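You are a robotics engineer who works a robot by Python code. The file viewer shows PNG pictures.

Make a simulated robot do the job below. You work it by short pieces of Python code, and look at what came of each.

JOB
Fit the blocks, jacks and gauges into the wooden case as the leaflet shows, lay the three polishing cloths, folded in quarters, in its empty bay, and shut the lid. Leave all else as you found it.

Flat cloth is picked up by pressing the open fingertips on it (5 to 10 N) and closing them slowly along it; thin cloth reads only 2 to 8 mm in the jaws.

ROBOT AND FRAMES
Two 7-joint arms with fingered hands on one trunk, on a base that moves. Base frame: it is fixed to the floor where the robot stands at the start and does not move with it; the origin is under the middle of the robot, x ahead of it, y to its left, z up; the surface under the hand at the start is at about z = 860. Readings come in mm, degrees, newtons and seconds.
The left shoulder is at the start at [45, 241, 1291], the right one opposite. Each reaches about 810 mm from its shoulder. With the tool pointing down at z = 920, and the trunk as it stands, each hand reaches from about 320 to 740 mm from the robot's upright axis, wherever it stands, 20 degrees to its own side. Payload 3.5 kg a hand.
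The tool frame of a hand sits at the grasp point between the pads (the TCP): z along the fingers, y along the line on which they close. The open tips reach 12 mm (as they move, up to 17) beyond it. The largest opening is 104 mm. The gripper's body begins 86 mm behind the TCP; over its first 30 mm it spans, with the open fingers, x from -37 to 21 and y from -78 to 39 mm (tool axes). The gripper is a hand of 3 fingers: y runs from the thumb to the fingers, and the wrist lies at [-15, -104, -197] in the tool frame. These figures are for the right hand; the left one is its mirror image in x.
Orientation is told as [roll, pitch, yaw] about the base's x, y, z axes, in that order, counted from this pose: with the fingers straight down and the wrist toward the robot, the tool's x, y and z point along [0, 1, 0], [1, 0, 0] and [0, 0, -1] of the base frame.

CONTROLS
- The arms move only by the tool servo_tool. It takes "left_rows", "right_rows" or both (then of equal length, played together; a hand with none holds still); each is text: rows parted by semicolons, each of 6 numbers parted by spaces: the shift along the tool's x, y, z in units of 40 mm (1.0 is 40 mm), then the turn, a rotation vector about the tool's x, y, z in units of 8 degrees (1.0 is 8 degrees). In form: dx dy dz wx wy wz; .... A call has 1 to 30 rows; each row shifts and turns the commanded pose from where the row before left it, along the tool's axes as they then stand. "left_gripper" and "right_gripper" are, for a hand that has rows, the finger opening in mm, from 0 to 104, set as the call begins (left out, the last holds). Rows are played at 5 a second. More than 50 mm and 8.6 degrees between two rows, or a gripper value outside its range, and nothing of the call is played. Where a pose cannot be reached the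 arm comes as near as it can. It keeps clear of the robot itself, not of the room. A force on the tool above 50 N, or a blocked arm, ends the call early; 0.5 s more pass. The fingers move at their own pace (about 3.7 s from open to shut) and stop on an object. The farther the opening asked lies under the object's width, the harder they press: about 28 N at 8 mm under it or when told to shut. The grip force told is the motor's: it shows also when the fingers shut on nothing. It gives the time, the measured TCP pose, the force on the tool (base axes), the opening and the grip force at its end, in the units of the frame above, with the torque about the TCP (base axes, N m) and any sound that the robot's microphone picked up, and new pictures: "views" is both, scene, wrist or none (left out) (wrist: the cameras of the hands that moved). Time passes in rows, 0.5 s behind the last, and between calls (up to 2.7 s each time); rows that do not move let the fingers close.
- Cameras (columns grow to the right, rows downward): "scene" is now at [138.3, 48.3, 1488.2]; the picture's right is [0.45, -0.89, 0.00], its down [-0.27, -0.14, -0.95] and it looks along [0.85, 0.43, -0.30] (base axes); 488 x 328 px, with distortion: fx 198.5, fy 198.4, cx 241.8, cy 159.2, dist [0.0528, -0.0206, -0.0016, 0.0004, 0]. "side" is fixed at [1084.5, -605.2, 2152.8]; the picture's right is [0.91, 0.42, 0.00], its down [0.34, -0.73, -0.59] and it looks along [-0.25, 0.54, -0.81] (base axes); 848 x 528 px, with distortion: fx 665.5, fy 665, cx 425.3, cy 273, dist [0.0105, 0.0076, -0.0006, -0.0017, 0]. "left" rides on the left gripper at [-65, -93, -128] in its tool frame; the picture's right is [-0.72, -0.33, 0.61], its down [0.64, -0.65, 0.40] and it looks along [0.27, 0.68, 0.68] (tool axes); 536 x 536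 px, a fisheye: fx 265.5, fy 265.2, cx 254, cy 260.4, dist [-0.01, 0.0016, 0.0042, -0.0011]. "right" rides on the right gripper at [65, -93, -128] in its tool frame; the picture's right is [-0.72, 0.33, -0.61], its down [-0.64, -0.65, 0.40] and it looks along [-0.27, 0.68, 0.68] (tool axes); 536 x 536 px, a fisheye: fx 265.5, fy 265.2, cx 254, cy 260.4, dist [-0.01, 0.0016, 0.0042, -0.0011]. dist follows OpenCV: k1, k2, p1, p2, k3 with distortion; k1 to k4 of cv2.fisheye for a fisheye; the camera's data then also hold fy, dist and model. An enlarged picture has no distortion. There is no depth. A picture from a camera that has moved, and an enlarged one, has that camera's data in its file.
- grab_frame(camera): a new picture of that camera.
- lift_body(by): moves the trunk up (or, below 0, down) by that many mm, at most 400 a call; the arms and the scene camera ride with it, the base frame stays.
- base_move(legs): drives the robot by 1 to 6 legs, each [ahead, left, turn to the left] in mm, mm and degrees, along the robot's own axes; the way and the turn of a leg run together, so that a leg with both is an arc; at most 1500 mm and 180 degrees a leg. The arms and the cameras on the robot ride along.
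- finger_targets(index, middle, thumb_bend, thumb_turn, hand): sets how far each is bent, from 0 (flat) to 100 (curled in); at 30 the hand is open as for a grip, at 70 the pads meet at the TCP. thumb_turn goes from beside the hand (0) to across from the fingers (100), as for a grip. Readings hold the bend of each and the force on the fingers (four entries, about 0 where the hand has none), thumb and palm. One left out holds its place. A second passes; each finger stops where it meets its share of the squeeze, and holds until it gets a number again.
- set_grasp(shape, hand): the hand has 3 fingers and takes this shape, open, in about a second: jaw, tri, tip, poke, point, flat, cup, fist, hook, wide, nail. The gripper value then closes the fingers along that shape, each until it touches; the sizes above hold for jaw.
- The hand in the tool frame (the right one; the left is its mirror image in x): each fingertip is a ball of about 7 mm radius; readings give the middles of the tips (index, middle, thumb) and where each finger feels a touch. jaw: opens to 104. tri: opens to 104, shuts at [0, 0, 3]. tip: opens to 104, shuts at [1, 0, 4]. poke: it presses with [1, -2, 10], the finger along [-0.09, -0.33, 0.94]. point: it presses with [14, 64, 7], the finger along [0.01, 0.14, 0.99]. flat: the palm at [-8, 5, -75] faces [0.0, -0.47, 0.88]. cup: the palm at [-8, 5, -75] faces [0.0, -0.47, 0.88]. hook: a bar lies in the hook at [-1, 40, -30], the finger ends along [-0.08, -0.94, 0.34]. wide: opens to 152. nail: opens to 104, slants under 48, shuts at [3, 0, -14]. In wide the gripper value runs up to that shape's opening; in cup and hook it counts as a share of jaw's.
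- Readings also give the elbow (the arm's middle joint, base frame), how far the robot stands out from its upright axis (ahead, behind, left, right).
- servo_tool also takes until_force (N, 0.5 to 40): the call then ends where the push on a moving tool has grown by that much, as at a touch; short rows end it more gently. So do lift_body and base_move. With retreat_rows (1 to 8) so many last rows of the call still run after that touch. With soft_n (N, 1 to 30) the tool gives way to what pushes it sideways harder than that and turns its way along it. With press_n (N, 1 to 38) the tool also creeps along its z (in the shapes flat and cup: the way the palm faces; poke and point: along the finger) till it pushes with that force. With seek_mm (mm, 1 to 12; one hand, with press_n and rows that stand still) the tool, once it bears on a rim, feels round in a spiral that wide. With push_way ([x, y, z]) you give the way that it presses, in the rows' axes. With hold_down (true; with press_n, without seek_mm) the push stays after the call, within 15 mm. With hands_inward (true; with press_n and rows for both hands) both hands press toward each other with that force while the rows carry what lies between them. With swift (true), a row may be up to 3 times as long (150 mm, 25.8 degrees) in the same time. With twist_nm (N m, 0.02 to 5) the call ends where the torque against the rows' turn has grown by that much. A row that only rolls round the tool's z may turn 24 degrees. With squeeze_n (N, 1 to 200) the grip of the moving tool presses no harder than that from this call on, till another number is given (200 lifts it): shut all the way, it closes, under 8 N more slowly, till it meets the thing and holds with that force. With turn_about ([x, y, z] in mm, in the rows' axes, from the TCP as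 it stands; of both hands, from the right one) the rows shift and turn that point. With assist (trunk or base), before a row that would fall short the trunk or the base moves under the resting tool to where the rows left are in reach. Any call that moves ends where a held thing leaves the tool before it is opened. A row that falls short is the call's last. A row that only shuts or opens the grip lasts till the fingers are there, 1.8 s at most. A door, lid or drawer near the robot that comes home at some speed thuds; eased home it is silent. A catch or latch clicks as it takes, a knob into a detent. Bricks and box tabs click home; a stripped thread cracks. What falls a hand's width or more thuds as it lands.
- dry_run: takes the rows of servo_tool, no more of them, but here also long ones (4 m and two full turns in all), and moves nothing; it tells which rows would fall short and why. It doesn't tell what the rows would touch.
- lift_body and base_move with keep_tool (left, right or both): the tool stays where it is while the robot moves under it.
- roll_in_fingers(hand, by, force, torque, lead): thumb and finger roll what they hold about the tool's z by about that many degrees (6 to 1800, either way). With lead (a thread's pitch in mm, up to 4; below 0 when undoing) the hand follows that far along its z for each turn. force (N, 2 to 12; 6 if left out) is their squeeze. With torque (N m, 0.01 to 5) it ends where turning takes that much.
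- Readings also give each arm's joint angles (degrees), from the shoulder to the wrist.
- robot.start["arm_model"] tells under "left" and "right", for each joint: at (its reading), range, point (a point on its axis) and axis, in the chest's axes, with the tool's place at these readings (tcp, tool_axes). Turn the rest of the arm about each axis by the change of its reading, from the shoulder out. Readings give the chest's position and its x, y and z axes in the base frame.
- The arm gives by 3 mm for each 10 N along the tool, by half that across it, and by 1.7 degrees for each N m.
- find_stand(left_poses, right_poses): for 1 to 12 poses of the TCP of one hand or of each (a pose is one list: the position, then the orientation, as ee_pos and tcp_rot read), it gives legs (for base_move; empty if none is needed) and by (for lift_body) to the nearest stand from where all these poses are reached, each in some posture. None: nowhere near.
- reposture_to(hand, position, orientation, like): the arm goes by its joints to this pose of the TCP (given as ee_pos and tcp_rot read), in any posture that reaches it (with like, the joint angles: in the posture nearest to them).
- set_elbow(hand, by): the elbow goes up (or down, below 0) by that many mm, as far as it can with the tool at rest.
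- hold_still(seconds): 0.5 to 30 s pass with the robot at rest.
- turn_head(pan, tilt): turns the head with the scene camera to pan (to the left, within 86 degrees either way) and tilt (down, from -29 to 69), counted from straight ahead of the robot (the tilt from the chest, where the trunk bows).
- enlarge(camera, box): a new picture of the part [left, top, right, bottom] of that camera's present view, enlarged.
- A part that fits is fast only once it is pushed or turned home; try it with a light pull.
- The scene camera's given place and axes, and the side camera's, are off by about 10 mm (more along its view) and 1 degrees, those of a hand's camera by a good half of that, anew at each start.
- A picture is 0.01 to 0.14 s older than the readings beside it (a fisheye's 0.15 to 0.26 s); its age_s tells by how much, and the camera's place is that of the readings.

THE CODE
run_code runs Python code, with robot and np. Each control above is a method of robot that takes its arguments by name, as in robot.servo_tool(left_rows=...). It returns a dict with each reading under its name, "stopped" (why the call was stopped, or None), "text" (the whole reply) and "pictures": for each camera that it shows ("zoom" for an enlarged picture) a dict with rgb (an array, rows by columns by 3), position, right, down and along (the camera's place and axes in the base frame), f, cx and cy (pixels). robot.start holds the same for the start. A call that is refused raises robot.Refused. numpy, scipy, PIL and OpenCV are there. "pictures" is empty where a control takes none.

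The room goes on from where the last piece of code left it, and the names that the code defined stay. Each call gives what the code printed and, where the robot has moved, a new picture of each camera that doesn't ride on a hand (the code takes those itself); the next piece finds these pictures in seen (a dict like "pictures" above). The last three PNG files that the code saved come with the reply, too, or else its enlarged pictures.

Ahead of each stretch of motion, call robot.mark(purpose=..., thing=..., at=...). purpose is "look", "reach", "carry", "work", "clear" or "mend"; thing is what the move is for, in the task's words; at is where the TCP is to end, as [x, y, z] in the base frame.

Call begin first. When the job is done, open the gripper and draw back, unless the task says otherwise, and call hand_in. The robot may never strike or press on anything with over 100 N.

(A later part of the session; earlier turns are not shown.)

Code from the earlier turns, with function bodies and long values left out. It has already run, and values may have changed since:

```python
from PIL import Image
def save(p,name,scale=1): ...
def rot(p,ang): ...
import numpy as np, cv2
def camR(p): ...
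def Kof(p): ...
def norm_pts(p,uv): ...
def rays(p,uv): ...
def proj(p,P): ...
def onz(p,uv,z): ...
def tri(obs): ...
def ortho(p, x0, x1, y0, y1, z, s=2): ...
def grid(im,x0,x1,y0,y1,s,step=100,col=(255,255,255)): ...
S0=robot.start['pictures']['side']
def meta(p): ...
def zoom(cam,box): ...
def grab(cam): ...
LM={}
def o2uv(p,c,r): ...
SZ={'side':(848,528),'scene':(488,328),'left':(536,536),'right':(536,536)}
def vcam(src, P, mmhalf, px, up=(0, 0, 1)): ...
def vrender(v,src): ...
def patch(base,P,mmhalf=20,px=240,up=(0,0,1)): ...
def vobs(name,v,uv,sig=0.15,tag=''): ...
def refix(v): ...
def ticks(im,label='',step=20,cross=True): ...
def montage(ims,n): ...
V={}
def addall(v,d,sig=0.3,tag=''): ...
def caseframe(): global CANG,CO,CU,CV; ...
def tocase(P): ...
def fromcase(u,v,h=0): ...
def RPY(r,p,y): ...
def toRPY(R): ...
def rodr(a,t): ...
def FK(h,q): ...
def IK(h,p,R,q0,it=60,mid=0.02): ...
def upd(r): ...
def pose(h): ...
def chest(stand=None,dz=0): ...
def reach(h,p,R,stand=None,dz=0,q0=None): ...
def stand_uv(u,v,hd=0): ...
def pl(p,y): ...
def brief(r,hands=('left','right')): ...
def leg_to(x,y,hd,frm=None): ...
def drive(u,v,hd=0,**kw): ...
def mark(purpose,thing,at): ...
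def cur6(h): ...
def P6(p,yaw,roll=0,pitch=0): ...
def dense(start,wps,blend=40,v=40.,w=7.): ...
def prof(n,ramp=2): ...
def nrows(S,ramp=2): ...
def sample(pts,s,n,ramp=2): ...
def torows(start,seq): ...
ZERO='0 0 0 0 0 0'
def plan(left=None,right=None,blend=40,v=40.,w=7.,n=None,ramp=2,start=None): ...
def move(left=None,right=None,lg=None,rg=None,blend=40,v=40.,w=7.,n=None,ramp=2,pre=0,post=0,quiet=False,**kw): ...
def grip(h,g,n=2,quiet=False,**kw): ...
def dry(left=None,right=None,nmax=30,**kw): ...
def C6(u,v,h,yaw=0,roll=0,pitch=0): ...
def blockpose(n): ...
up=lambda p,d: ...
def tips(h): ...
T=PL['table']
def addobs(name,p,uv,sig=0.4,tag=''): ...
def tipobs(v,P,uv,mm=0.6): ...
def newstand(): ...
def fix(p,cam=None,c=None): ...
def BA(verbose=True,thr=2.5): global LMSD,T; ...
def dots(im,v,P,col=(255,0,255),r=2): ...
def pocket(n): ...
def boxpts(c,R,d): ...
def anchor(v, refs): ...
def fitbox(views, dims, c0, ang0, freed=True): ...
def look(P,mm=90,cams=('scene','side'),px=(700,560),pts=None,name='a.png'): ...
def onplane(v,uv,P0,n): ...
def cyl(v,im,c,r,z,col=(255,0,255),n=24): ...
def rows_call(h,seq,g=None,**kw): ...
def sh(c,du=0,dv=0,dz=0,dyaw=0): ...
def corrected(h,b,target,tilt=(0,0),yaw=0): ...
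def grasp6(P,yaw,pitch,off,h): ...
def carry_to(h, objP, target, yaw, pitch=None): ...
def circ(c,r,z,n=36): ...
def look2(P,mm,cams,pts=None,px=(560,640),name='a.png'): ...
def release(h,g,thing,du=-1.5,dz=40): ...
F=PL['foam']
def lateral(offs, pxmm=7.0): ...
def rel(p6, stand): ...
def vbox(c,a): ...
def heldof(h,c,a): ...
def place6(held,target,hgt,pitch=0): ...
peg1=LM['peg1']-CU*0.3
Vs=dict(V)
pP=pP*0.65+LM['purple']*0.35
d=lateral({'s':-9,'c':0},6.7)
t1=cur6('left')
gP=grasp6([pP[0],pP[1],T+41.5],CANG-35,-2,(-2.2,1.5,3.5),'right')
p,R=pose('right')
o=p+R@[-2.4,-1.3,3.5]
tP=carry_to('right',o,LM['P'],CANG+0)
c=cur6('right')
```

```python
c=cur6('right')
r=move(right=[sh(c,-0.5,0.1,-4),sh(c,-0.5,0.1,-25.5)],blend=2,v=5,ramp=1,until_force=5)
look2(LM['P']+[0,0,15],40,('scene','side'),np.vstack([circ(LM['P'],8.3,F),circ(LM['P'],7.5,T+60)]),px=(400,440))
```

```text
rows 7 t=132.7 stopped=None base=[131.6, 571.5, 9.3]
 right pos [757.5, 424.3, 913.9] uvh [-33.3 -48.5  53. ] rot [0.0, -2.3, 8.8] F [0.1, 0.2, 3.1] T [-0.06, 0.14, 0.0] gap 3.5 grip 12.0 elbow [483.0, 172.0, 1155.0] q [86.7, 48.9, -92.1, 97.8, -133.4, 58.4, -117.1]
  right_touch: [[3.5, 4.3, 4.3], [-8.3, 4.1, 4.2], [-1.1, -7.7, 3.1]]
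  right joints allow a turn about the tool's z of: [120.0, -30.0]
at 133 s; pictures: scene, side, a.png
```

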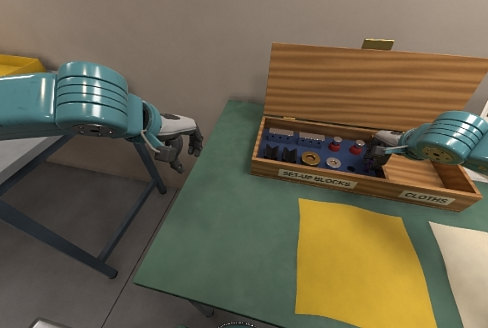

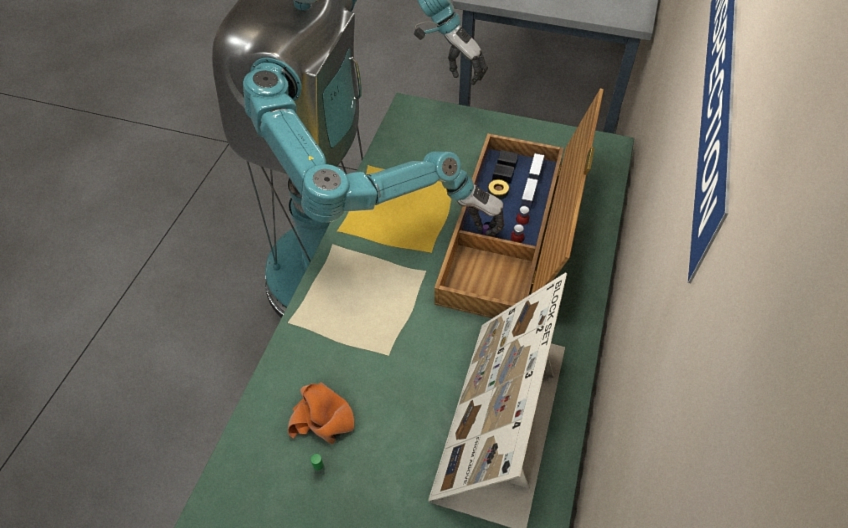

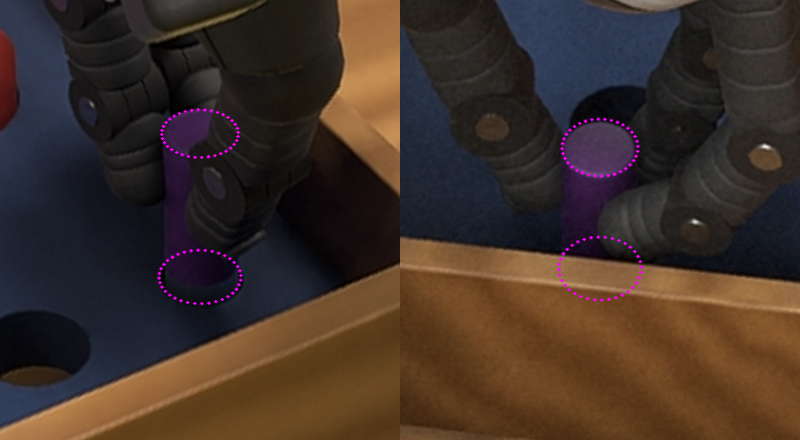

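```python
release('right',24,'purple pin gauge',du=-1,dz=45)
s5=stand_uv(-685,0)
gN=grasp6(up(LM['green'],-11),CANG-45,-2,(-2.3,0,3.5),'right'); c=cur6('right')
r=dry(right=[sh(c,-10,-20,35),rel(up(gN,90),s5),rel(gN,s5)])
assert 'every row' in r['text']
mark('reach','green pin gauge',gN[:3])
r=move(right=[sh(c,-10,-20,35),rel(up(gN,85),s5)],rg=40,blend=30)
r=drive(-685,0); newstand()
r=move(right=[up(gN,60),up(gN,32)],blend=15,v=25)
look2(LM['green']-[0,0,15],60,('scene','side','right'),np.vstack([circ(LM['green'],10.5,T+52),circ(LM['green'],10.5,T)]),px=(500,560))
```

```text
t=135.0 stopped=None base=[131.5, 571.6, 9.3]
 right pos [755.9, 423.6, 957.0] uvh [-35.  -49.   96.1] rot [0.0, -2.3, 8.9] F [0.2, 0.7, 0.1] T [-0.08, 0.04, -0.05] gap 24.0 grip 0.1 elbow [482.0, 167.0, 1173.0] q [91.0, 50.2, -90.1, 100.3, -128.5, 62.8, -119.8]
  right joints allow a turn about the tool's z of: [130.0, -30.0]
right waypoints at rows [2, 24, 31]
every row is in reach
right fingertips at the last pose, as now bent (base frame): [[729.0, -61.0, 904.0], [720.0, -74.0, 904.0], [694.0, -43.0, 904.0]]
rows 15 t=138.3 stopped=None base=[131.5, 571.6, 9.3]
 right pos [710.2, -54.8, 992.4] uvh [-154.6 -514.4  131.5] rot [-0.1, -2.3, -35.8] F [-0.4, 0.7, 0.1] T [-0.11, -0.03, -0.03] gap 37.8 grip 0.0 elbow [337.0, 57.0, 1193.0] q [87.1, 85.4, -80.8, 70.1, -112.9, 55.3, -142.8]
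  right joints allow a turn about the tool's z of: [80.0, -10.0]
t=140.4 stopped=None base=[105.7, 367.5, 8.6]
 left pos [496.9, 637.2, 1001.3] uvh [-257.6  202.3  140.4] rot [0.0, 0.0, -1.7] F [-0.5, -0.4, 0.2] T [0.07, -0.06, 0.05] gap 39.8 grip 0.0 elbow [251.0, 895.0, 1177.0] q [88.1, 64.0, -79.3, 138.6, 55.4, -78.3, 65.8]
 right pos [679.8, -260.2, 992.7] uvh [-216.6 -712.6  131.8] rot [-0.1, -2.0, -36.3] F [-0.2, 0.2, 0.5] T [-0.01, 0.01, 0.01] gap 37.8 grip 0.0 elbow [308.0, -146.0, 1193.0] q [87.1, 85.3, -80.7, 70.0, -112.7, 55.6, -143.0]
 stand uv [-686.    -3.2] -0.34929533241842137
rows 5 t=141.7 stopped=None base=[105.6, 367.2, 8.6]
 right pos [680.7, -259.6, 937.6] uvh [-215.6 -712.1   76.7] rot [0.0, -2.0, -36.3] F [-0.5, 0.7, 0.3] T [-0.09, -0.03, -0.03] gap 37.8 grip 0.2 elbow [314.0, -144.0, 1183.0] q [80.5, 83.7, -84.0, 68.2, -112.7, 46.7, -138.6]
  right joints allow a turn about the tool's z of: [80.0, -10.0]
at 142 s; pictures: scene, side, a.png
```

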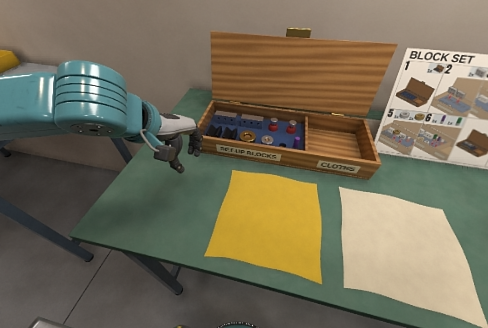

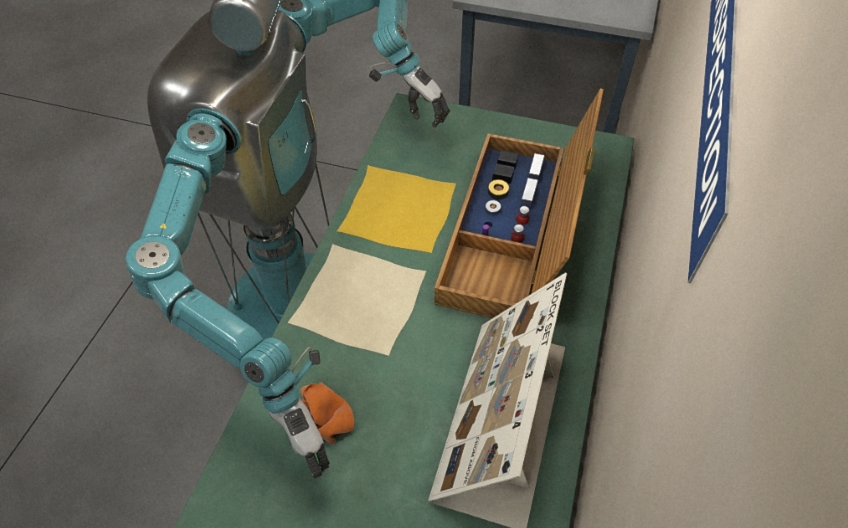

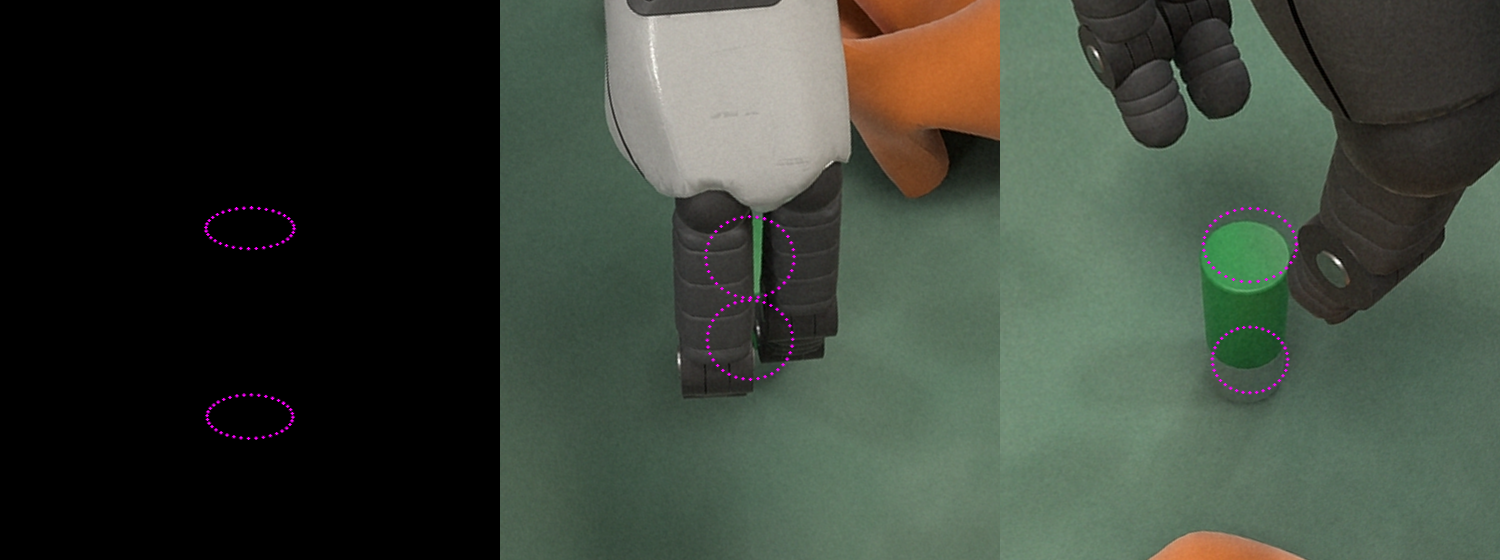

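```python
pN=onz(V['r'],(245,257),T+52)[0]; print(pN-LM['green']); pN=pN*0.75+LM['green']*0.25
Ro=grab('right'); OV1=patch(Ro,fromcase(-270,-610,25),130,(1000,900))
gN=grasp6([pN[0],pN[1],T+41.5],CANG-45,-2,(-2.3,0,3.5),'right')
r=move(right=[up(gN,18),gN],v=20,blend=10)
r=grip('right',6,n=5,squeeze_n=14)
assert 7<r['right_finger_gap']<19
p,R=pose('right'); tp=np.array(r['right_fingertips']); o=p+R@[-2.3,((tp[0,1]+tp[1,1])/2+tp[2,1])/2+1.2,3.5]
tN=carry_to('right',o,LM['G'],CANG+3); c=cur6('right')
mark('carry','green pin gauge',up(tN,8)[:3])
r=move(right=[up(c,105),up(tN,102),up(tN,30)],blend=[35,25],v=40)
look2(LM['G']+[0,0,25],36,('scene','side','right'),np.vstack([circ(LM['G'],11.3,F),circ(LM['G'],10.3,T+30),circ(LM['G'],10.3,T+82)]))
```

```text
[-0.4  4.  -0.9]
rows 4 t=142.8 stopped=None base=[105.6, 367.2, 8.6]
 right pos [680.0, -256.2, 906.6] uvh [-215.8 -708.7   45.7] rot [-0.1, -2.0, -35.8] F [-0.2, 0.4, 0.5] T [-0.04, 0.01, -0.02] gap 37.8 grip 0.0 elbow [319.0, -142.0, 1176.0] q [76.8, 82.4, -85.7, 67.2, -113.2, 41.9, -136.0]
  right joints allow a turn about the tool's z of: [70.0, -10.0]
t=144.6 stopped=None base=[105.6, 367.2, 8.6]
 right pos [680.0, -256.1, 906.3] uvh [-215.7 -708.6   45.4] rot [-0.1, -2.0, -35.8] F [-0.3, 0.3, 0.4] T [-0.04, 0.0, 0.01] gap 17.5 grip 9.5 elbow [319.0, -142.0, 1176.0] q [76.7, 82.4, -85.7, 67.2, -113.2, 41.8, -136.0]
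  left_mean force: [-0.18, 0.01, -0.01]
  right_mean force: [-0.22, 0.28, 0.54]
  right_touch: [[2.6, 9.6, 3.3], [-8.4, 11.5, 2.8], [0.0, -8.3, 1.8]]
  right joints allow a turn about the tool's z of: [70.0, -10.0]
  tips [[6.4, 14.3, 2.7], [-11.2, 15.7, 3.3], [0.5, -13.5, 2.1]] ff [5.1, 3.2, 0.0, 0.0, 7.5, 0.0]
rows 25 t=150.1 stopped=None base=[105.6, 367.2, 8.6]
 right pos [747.5, 461.8, 937.5] uvh [-37.4  -9.9  76.6] rot [0.3, -2.1, 11.9] F [-0.1, 0.4, 0.1] T [-0.08, 0.06, -0.02] gap 14.2 grip 14.2 elbow [506.0, 179.0, 1147.0] q [87.7, 6.7, -86.9, 64.7, -133.7, 66.5, -117.1]
  right_touch: [[3.4, 10.3, 4.6], [-7.7, 11.6, 3.7], [-2.4, -8.6, 2.1]]
  right joints allow a turn about the tool's z of: [50.0, -30.0]
at 150 s; pictures: scene, side, a.png
```

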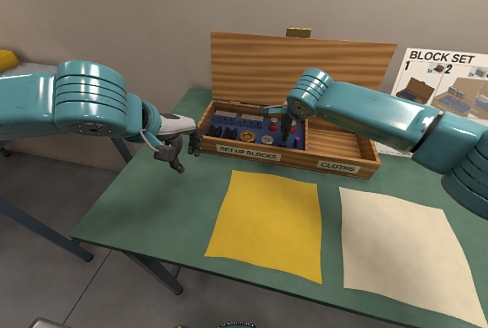

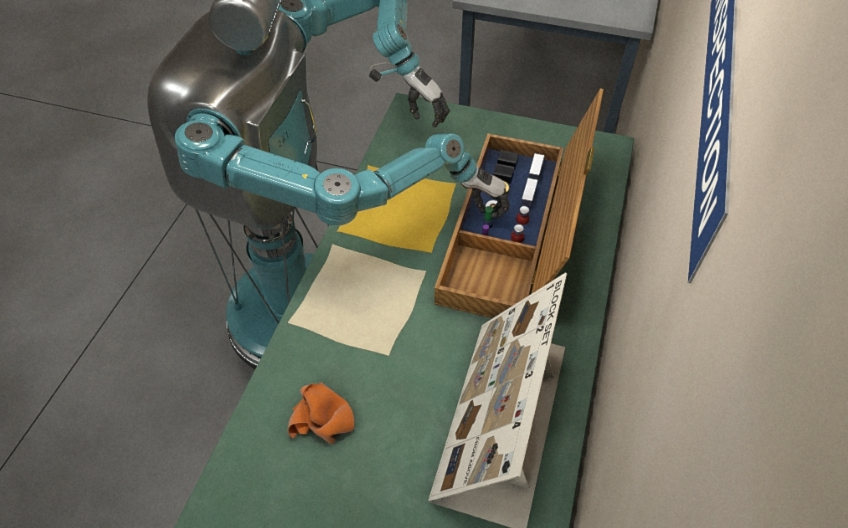

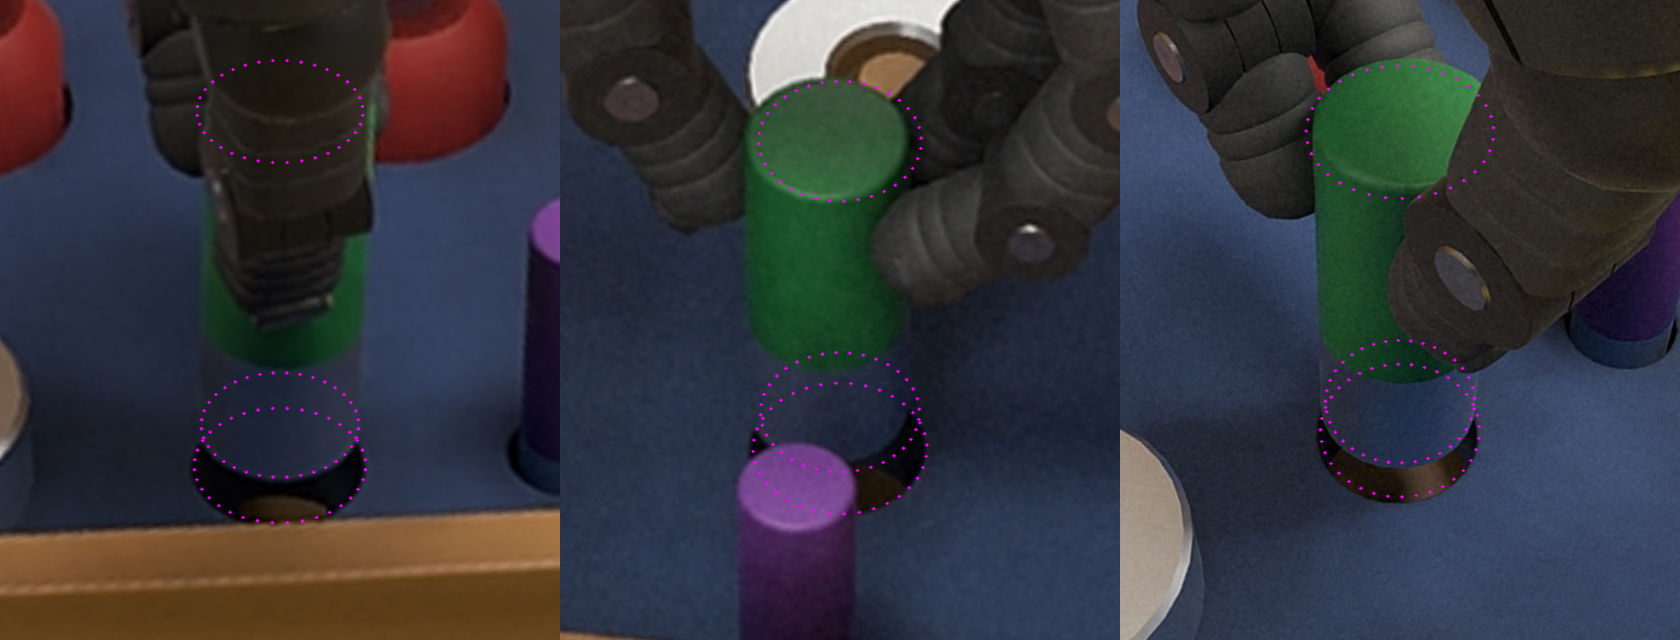

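```python
c=cur6('right')
r=move(right=[sh(c,1.0,0.0,-3),sh(c,1.0,0.0,-24.5)],blend=2,v=5,ramp=1,until_force=5)
look2(LM['G']+[0,0,15],45,('side','right'),np.vstack([circ(LM['G'],11.3,F),circ(LM['G'],10.3,T+60)]),px=(400,440))
```

```text
rows 7 t=151.7 stopped=None base=[105.6, 367.2, 8.6]
 right pos [749.2, 461.9, 914.4] uvh [-35.7 -10.1  53.5] rot [0.3, -2.1, 11.9] F [-0.1, 0.7, 1.3] T [-0.09, 0.06, -0.03] gap 14.2 grip 13.7 elbow [503.0, 183.0, 1136.0] q [85.7, 6.0, -88.0, 62.5, -135.1, 63.8, -116.7]
  right_touch: [[3.8, 9.7, 4.1], [-8.0, 11.0, 4.5], [-0.6, -8.7, 2.6]]
  right joints allow a turn about the tool's z of: [50.0, -30.0]
at 152 s; pictures: scene, side, a.png
```

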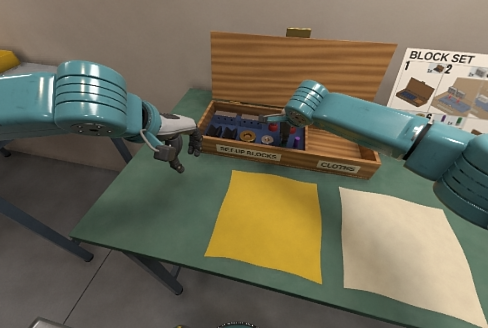

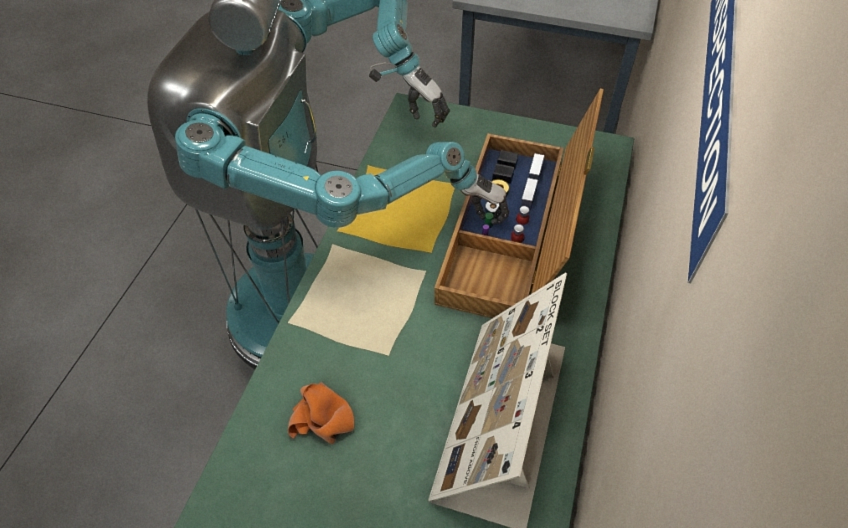

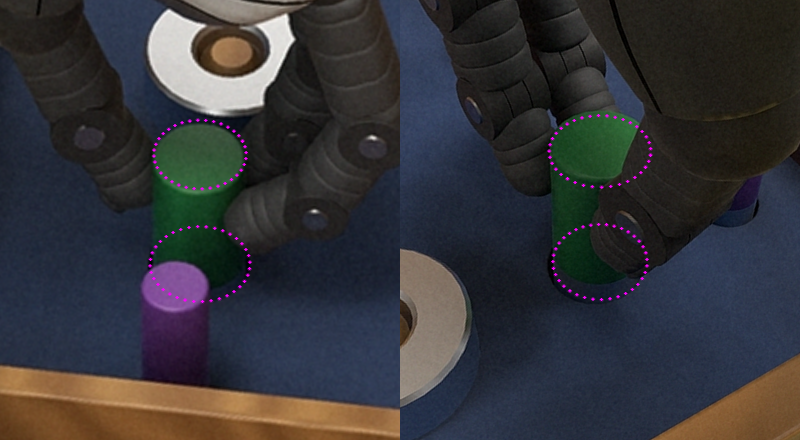

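```python
release('right',30,'green pin gauge',du=0,dz=45)
def cortho(cam,u0,u1,v0,v1,h=1,s=2.5,step=50,base=None,g=True):
    b=base or (S0 if cam=='side' else grab(cam)); q=fix(b)
    e=np.array([fromcase(a,c,h) for a in np.linspace(u0,u1,4) for c in np.linspace(v0,v1,4)]); uv=proj(q,e); W,H=SZ[cam]
    c=(uv.min(0)+uv.max(0))/2; hs=np.maximum((uv.max(0)-uv.min(0))/2+2,[W/12,H/12])
    try: z=zoom(cam,[max(0,c[0]-hs[0]),max(0,c[1]-hs[1]),min(W,c[0]+hs[0]),min(H,c[1]+hs[1])])
    except Exception as ex: z=b
    us=np.arange(u1,u0,-1/s); vs=np.arange(v1,v0,-1/s); Vv,Uu=np.meshgrid(vs,us)
    P=CO+Uu.reshape(-1,1)*CU+Vv.reshape(-1,1)*CV+[0,0,h]; uv=proj(fix(z),P).astype(np.float32)
    im=cv2.remap(z['rgb'],uv[:,0].reshape(Uu.shape),uv[:,1].reshape(Uu.shape),cv2.INTER_CUBIC)
    return grid(im,u0,u1,v0,v1,s,step) if g else im
save(cortho('scene',-440,-110,-170,170),'a.png')
print(tocase([LM[n] for n in ('yFL','yFR','yNL','yNR','cFL','cFR','cNL','cNR')]))
c=cur6('right')
yl=C6(-278,102,12); yr=C6(-278,-102,12)
r=dry(left=[up(yl,100),up(yl,50),yl,up(yl,150),sh(yl,80,0,130),sh(yl,-60,0,10)],right=[sh(c,-20,-10,25),up(yr,90),yr,up(yr,150),sh(yr,80,0,130),sh(yr,-60,0,10)],nmax=29)
```

```text
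t=154.0 stopped=None base=[105.6, 367.2, 8.6]
 right pos [748.7, 462.2, 958.7] uvh [-36.1  -9.7  97.8] rot [0.3, -2.1, 11.9] F [-0.3, 0.0, 0.5] T [-0.02, 0.0, 0.0] gap 30.8 grip 0.0 elbow [508.0, 178.0, 1159.0] q [89.9, 6.9, -86.3, 65.2, -131.7, 68.0, -118.0]
  right joints allow a turn about the tool's z of: [50.0, -30.0]
[[-154.9  127.2    1.3]
 [-152.7 -122.3    1.6]
 [-406.5  126.9    1.7]
 [-404.7 -121.2    1.6]
 [-149.4 -181.5    2.7]
 [-164.7 -429.7    0.7]
 [-400.7 -163.5    1.5]
 [-415.8 -410.9    1.4]]
left waypoints at rows [4, 7, 10, 17, 21, 30]
right waypoints at rows [1, 10, 13, 19, 22, 30]
every row is in reach
left fingertips at the last pose, as now bent (base frame): [[461.0, 524.0, 879.0], [458.0, 541.0, 879.0], [406.0, 522.0, 880.0]]
right fingertips at the last pose, as now bent (base frame): [[486.0, 332.0, 879.0], [489.0, 316.0, 880.0], [443.0, 319.0, 881.0]]
at 154 s; pictures: scene, side, a.png
```

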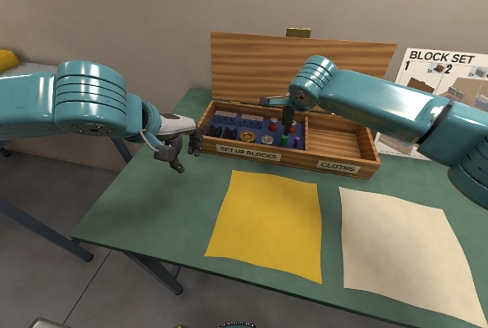

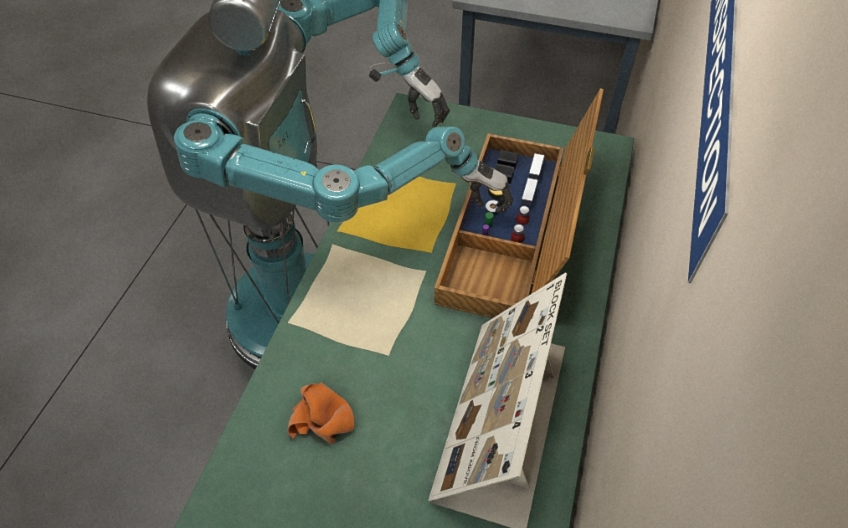

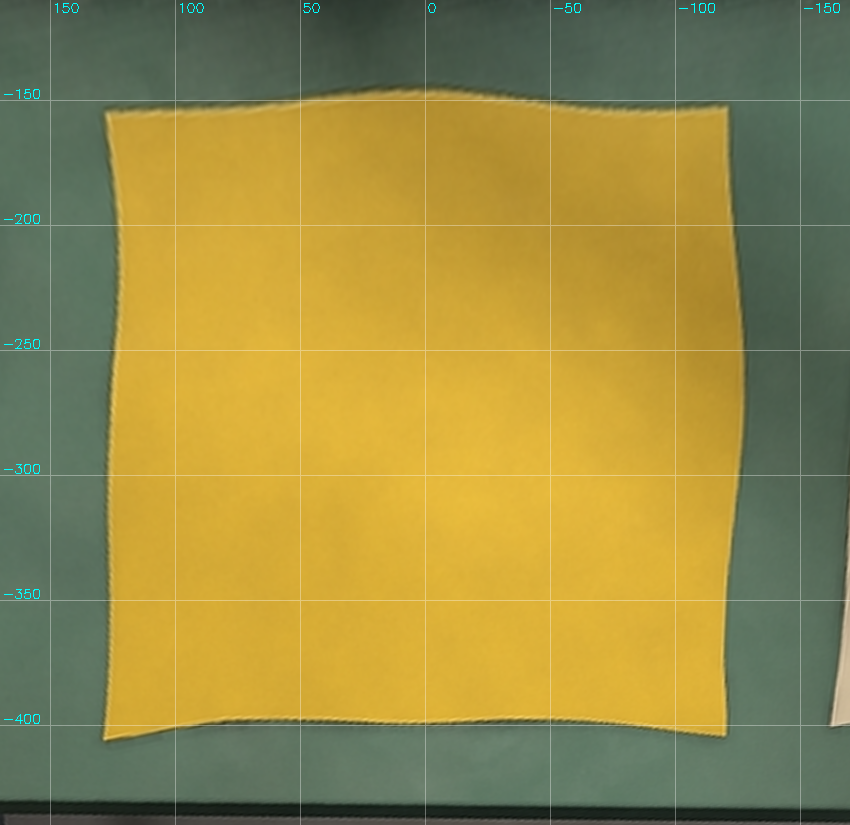

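```python
yl=C6(-278,99,16); yr=C6(-278,-99,16); c=cur6('right')
mark('reach','yellow cloth',yr[:3])
r=move(left=[up(yl,70),yl],right=[sh(c,-30,-15,25),sh(up(yr,95),40,0),yr],lg=46,rg=46,blend=[30,50],v=38)
def both(n,lg=None,rg=None,**kw):
    a=dict(left_rows='; '.join([ZERO]*n),right_rows='; '.join([ZERO]*n))
    if lg is not None: a['left_gripper']=lg
    if rg is not None: a['right_gripper']=rg
    r=upd(robot.servo_tool(**a,**kw)); brief(r); print('  ff',r['left_finger forces'],r['right_finger forces']); return r
r=both(4,press_n=7)
```

```text
rows 11 t=156.7 stopped=None base=[105.6, 367.2, 8.6]
 left pos [492.9, 531.7, 876.5] uvh [-278.    98.7   15.6] rot [0.0, 0.1, 8.7] F [0.0, 0.3, -0.4] T [-0.04, -0.03, 0.0] gap 44.2 grip 0.0 elbow [345.1, 807.0, 1091.0] q [73.8, 36.7, -94.0, 131.2, 27.0, -92.4, 94.7]
 right pos [523.5, 335.3, 877.3] uvh [-278.3 -100.    16.4] rot [-0.2, -0.1, 9.2] F [0.4, 0.1, 0.8] T [-0.03, 0.11, 0.01] gap 45.0 grip 0.1 elbow [475.0, 31.0, 1100.0] q [76.8, 34.8, -96.9, 130.6, -152.0, 92.2, -82.7]
  left joints allow a turn about the tool's z of: [70.0, -80.0]
  right joints allow a turn about the tool's z of: [280.0, -70.0]
t=157.7 stopped=None base=[105.6, 367.2, 8.6]
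 left pos [493.3, 531.9, 872.4] uvh [-277.6   98.9   11.5] rot [0.0, -0.3, 8.7] F [-0.6, 1.6, 6.3] T [-0.1, -0.12, -0.06] gap 45.2 grip 0.0 elbow [344.0, 807.0, 1088.0] q [73.2, 36.7, -94.4, 130.7, 25.7, -92.0, 94.8]
 right pos [524.2, 335.3, 872.0] uvh [-277.6 -100.1   11.1] rot [-0.1, -0.3, 9.1] F [-0.2, -0.8, 9.1] T [-0.13, 0.13, -0.02] gap 46.0 grip 0.0 elbow [474.0, 30.0, 1097.0] q [76.2, 34.8, -97.4, 129.9, -153.1, 91.4, -82.7]
  left_mean force: [-0.04, 1.25, 3.3]
  right_mean force: [-0.2, 0.21, 3.22]
  left joints allow a turn about the tool's z of: [70.0, -80.0]
  right joints allow a turn about the tool's z of: [290.0, -70.0]
  ff [0.1, 0.1, 0.0, 0.0, 0.0, 0.0] [0.0, 0.1, 0.1, 0.0, 0.0, 0.0]
at 158 s; pictures: scene, side
```

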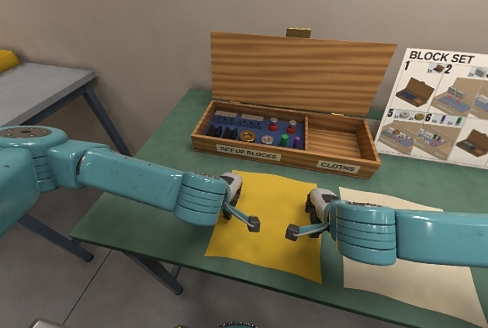

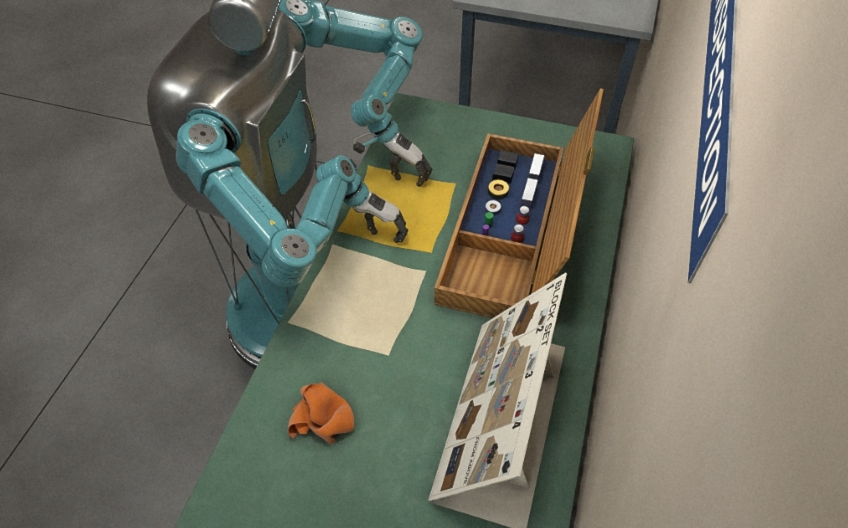

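```python
mark('work','yellow cloth',yr[:3])
r=both(11,0,0,press_n=7,squeeze_n=200)
print(r['left_fingertips'],r['right_fingertips'])
look2(fromcase(-278,0,20),190,('side',),None,px=(800,700),name='a.png')
look2(fromcase(-278,99,20),80,('left',),None,px=(500,500),name='b.png'); a=np.array(Image.open('b.png'))
look2(fromcase(-278,-99,20),80,('right',),None,px=(500,500),name='b.png'); save(np.hstack([a,np.array(Image.open('b.png'))]),'b.png')
```

```text
t=162.6 stopped=None base=[105.6, 367.2, 8.6]
 left pos [493.0, 530.6, 873.2] uvh [-278.1   97.6   12.3] rot [-0.2, 0.0, 8.7] F [0.0, -1.6, 6.3] T [-0.05, 0.02, -0.02] gap 0.0 grip 28.2 elbow [344.0, 807.0, 1088.0] q [73.2, 36.6, -94.0, 130.8, 26.1, -91.9, 94.7]
 right pos [523.7, 336.5, 872.4] uvh [-277.9  -98.9   11.5] rot [0.2, -0.2, 9.2] F [-1.8, 3.1, 6.8] T [-0.04, 0.08, -0.05] gap 0.0 grip 27.1 elbow [474.0, 31.0, 1097.0] q [76.2, 34.8, -97.3, 130.0, -153.0, 91.3, -82.6]
  left_mean force: [0.1, -1.39, 6.94]
  right_mean force: [-1.45, 2.58, 6.62]
  left joints allow a turn about the tool's z of: [70.0, -80.0]
  right joints allow a turn about the tool's z of: [290.0, -70.0]
  ff [0.0, 0.0, 0.1, 0.0, 0.1, 0.1] [0.0, 0.0, 0.1, 0.0, 0.1, 0.0]
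[[-5.8, 3.8, 5.3], [13.4, -0.9, 2.1], [0.2, -7.0, 2.4]] [[6.7, 1.5, 4.8], [-10.3, 2.4, 2.5], [-1.3, -9.0, 3.3]]
at 163 s; pictures: scene, side, a.png, b.png
```

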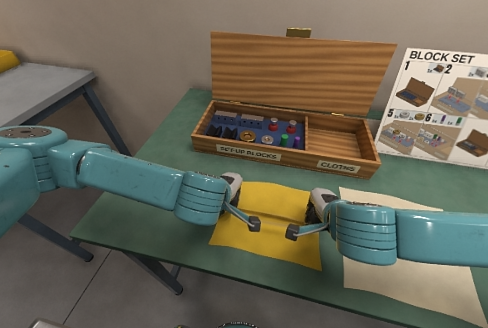

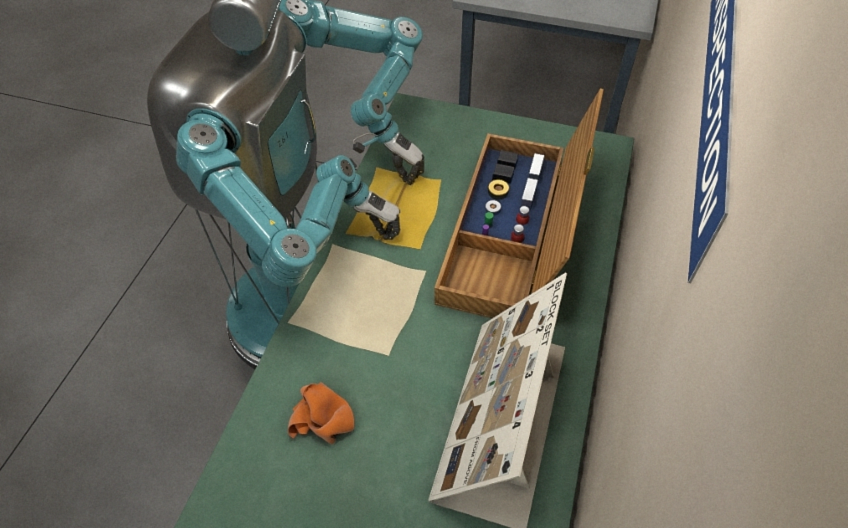

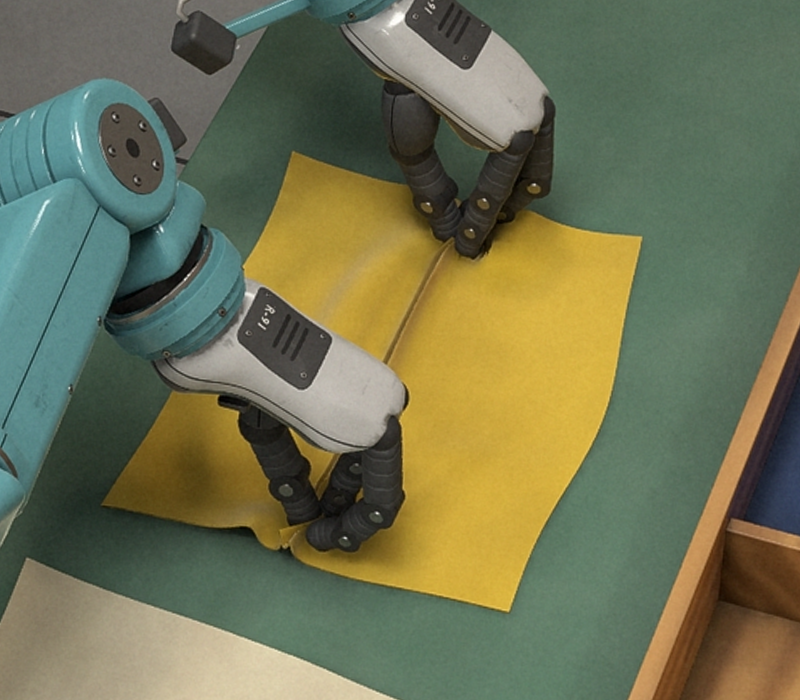

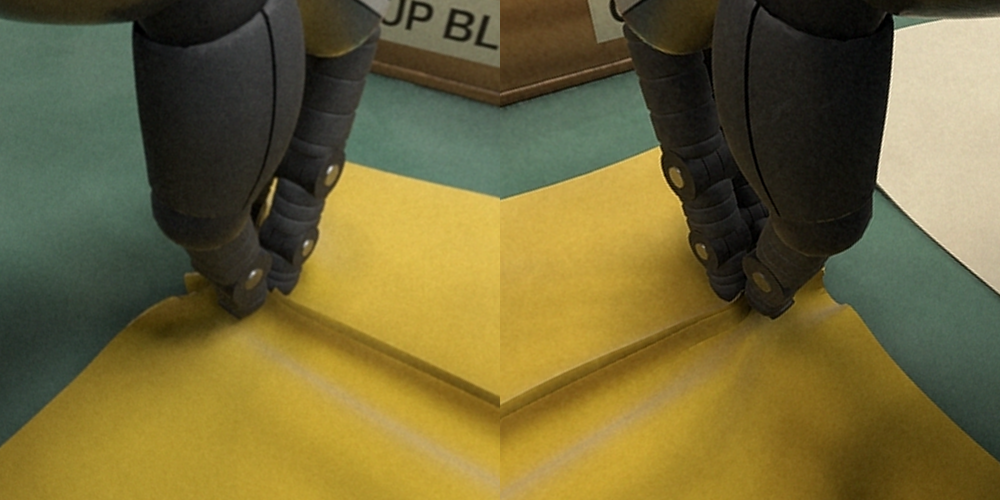

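```python
cl=cur6('left');cr=cur6('right')
mark('work','yellow cloth',up(cr,125)[:3])
r=move(left=sh(cl,-15,0,122),right=sh(cr,-15,0,122),v=18)
look2(fromcase(-293,0,70),190,('side','scene'),None,px=(800,700),name='a.png')
look2(fromcase(-293,0,70),170,('left','right'),None,px=(600,600),name='b.png')
```

```text
rows 10 t=165.0 stopped=None base=[105.6, 367.2, 8.6]
 left pos [478.1, 528.6, 991.9] uvh [-293.1   98.   131. ] rot [-0.1, 0.1, 8.7] F [0.3, -2.0, -1.1] T [0.04, -0.06, 0.02] gap 0.0 grip 28.3 elbow [369.0, 806.0, 1160.0] q [88.8, 35.7, -83.4, 140.2, 49.6, -103.3, 97.2]
 right pos [509.5, 334.1, 991.0] uvh [-292.3  -99.   130.1] rot [-0.1, -0.1, 9.1] F [-0.4, 1.5, -0.6] T [0.03, -0.05, -0.01] gap 0.0 grip 29.1 elbow [494.0, 37.0, 1172.0] q [91.8, 34.1, -86.7, 139.2, -129.7, 101.8, -80.6]
  left joints allow a turn about the tool's z of: [260.0, -70.0]
  right joints allow a turn about the tool's z of: [280.0, -70.0]
at 166 s; pictures: scene, side, a.png, b.png
```

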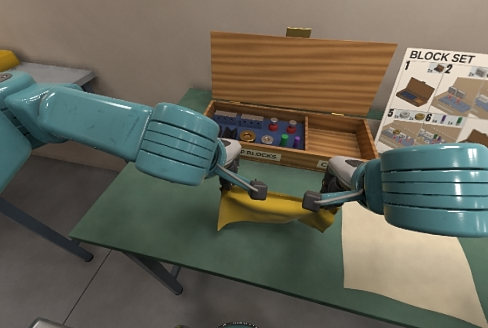

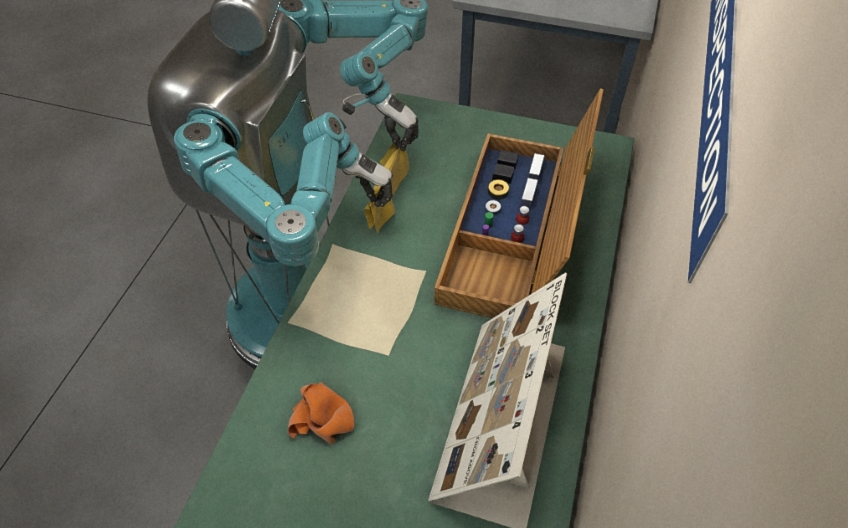

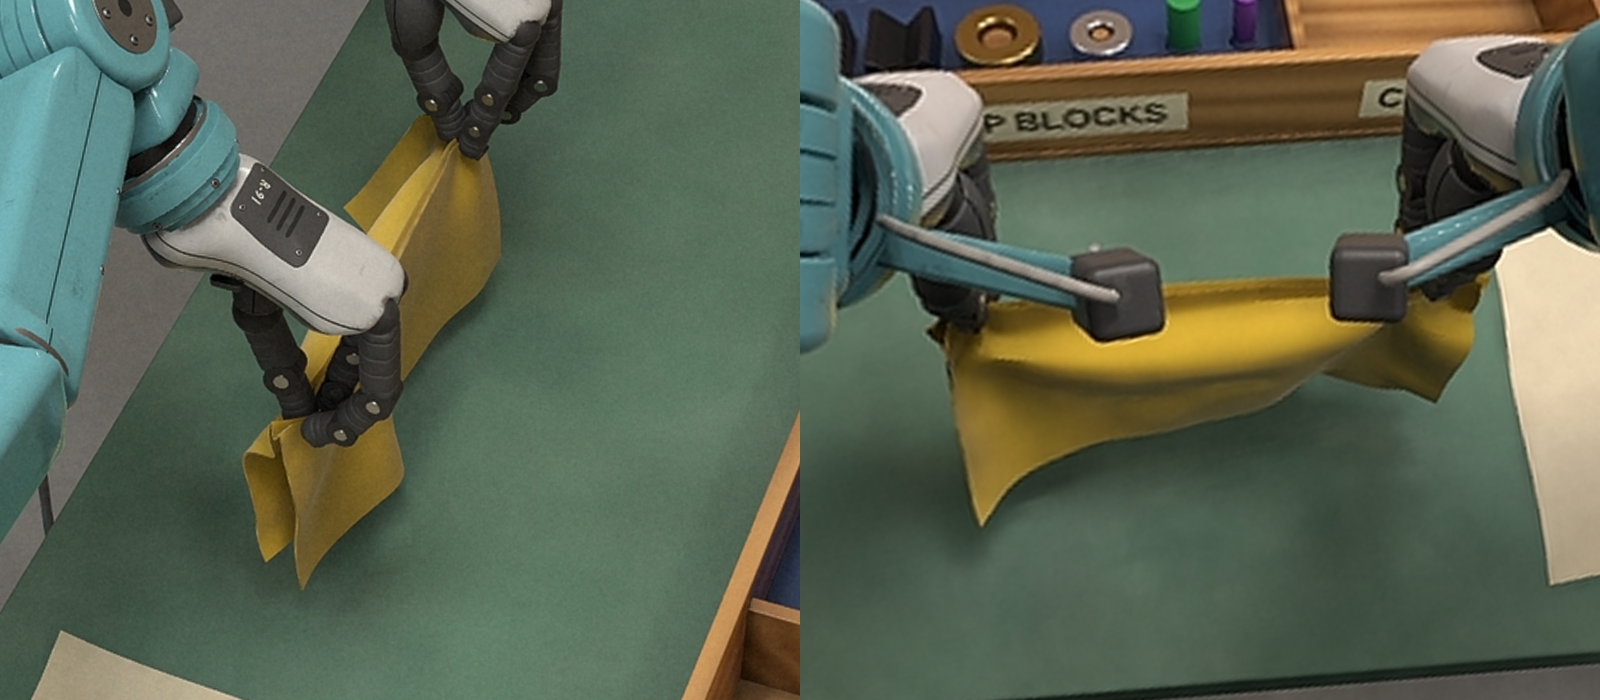

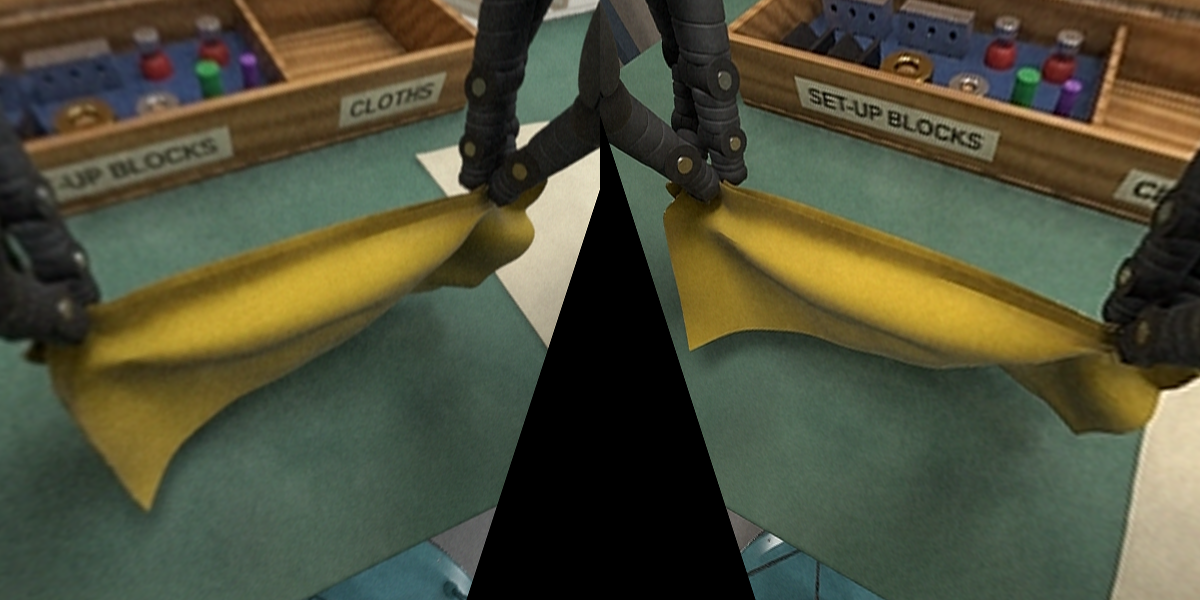

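```python
def two(pts,vl,vr): return dict(left=[C6(u,vl,h,0,0,p) for u,h,p in pts],right=[C6(u,vr,h,0,0,p) for u,h,p in pts])
pts=[(-305,122,0),(-291,107,0),(-246,58,4),(-208,23,10),(-190,16,12)]
mark('work','yellow cloth',C6(-190,-99,16)[:3])
r=move(**two(pts,98,-99),v=13,blend=15)
look2(fromcase(-250,0,20),190,('side','scene'),None,px=(800,700),name='a.png')
```

```text
rows 16 t=169.9 stopped=None base=[105.6, 367.2, 8.6]
 left pos [580.7, 544.9, 876.5] uvh [-189.2   98.1   15.6] rot [0.2, 11.9, 9.1] F [0.5, -0.8, 0.8] T [-0.24, 0.04, -0.06] gap 0.0 grip 27.9 elbow [372.0, 787.1, 1118.0] q [80.3, 31.6, -88.8, 104.2, 49.3, -79.6, 76.4]
 right pos [609.6, 349.4, 876.4] uvh [-191.1  -99.5   15.5] rot [-0.3, 11.9, 8.7] F [-0.1, 2.9, 0.1] T [-0.09, 0.04, -0.04] gap 0.0 grip 28.3 elbow [495.0, 56.0, 1139.0] q [85.7, 30.1, -95.7, 103.8, -127.9, 76.1, -99.8]
  left joints allow a turn about the tool's z of: [140.0, -120.0]
  right joints allow a turn about the tool's z of: [120.0, -50.0]
at 170 s; pictures: scene, side, a.png
```

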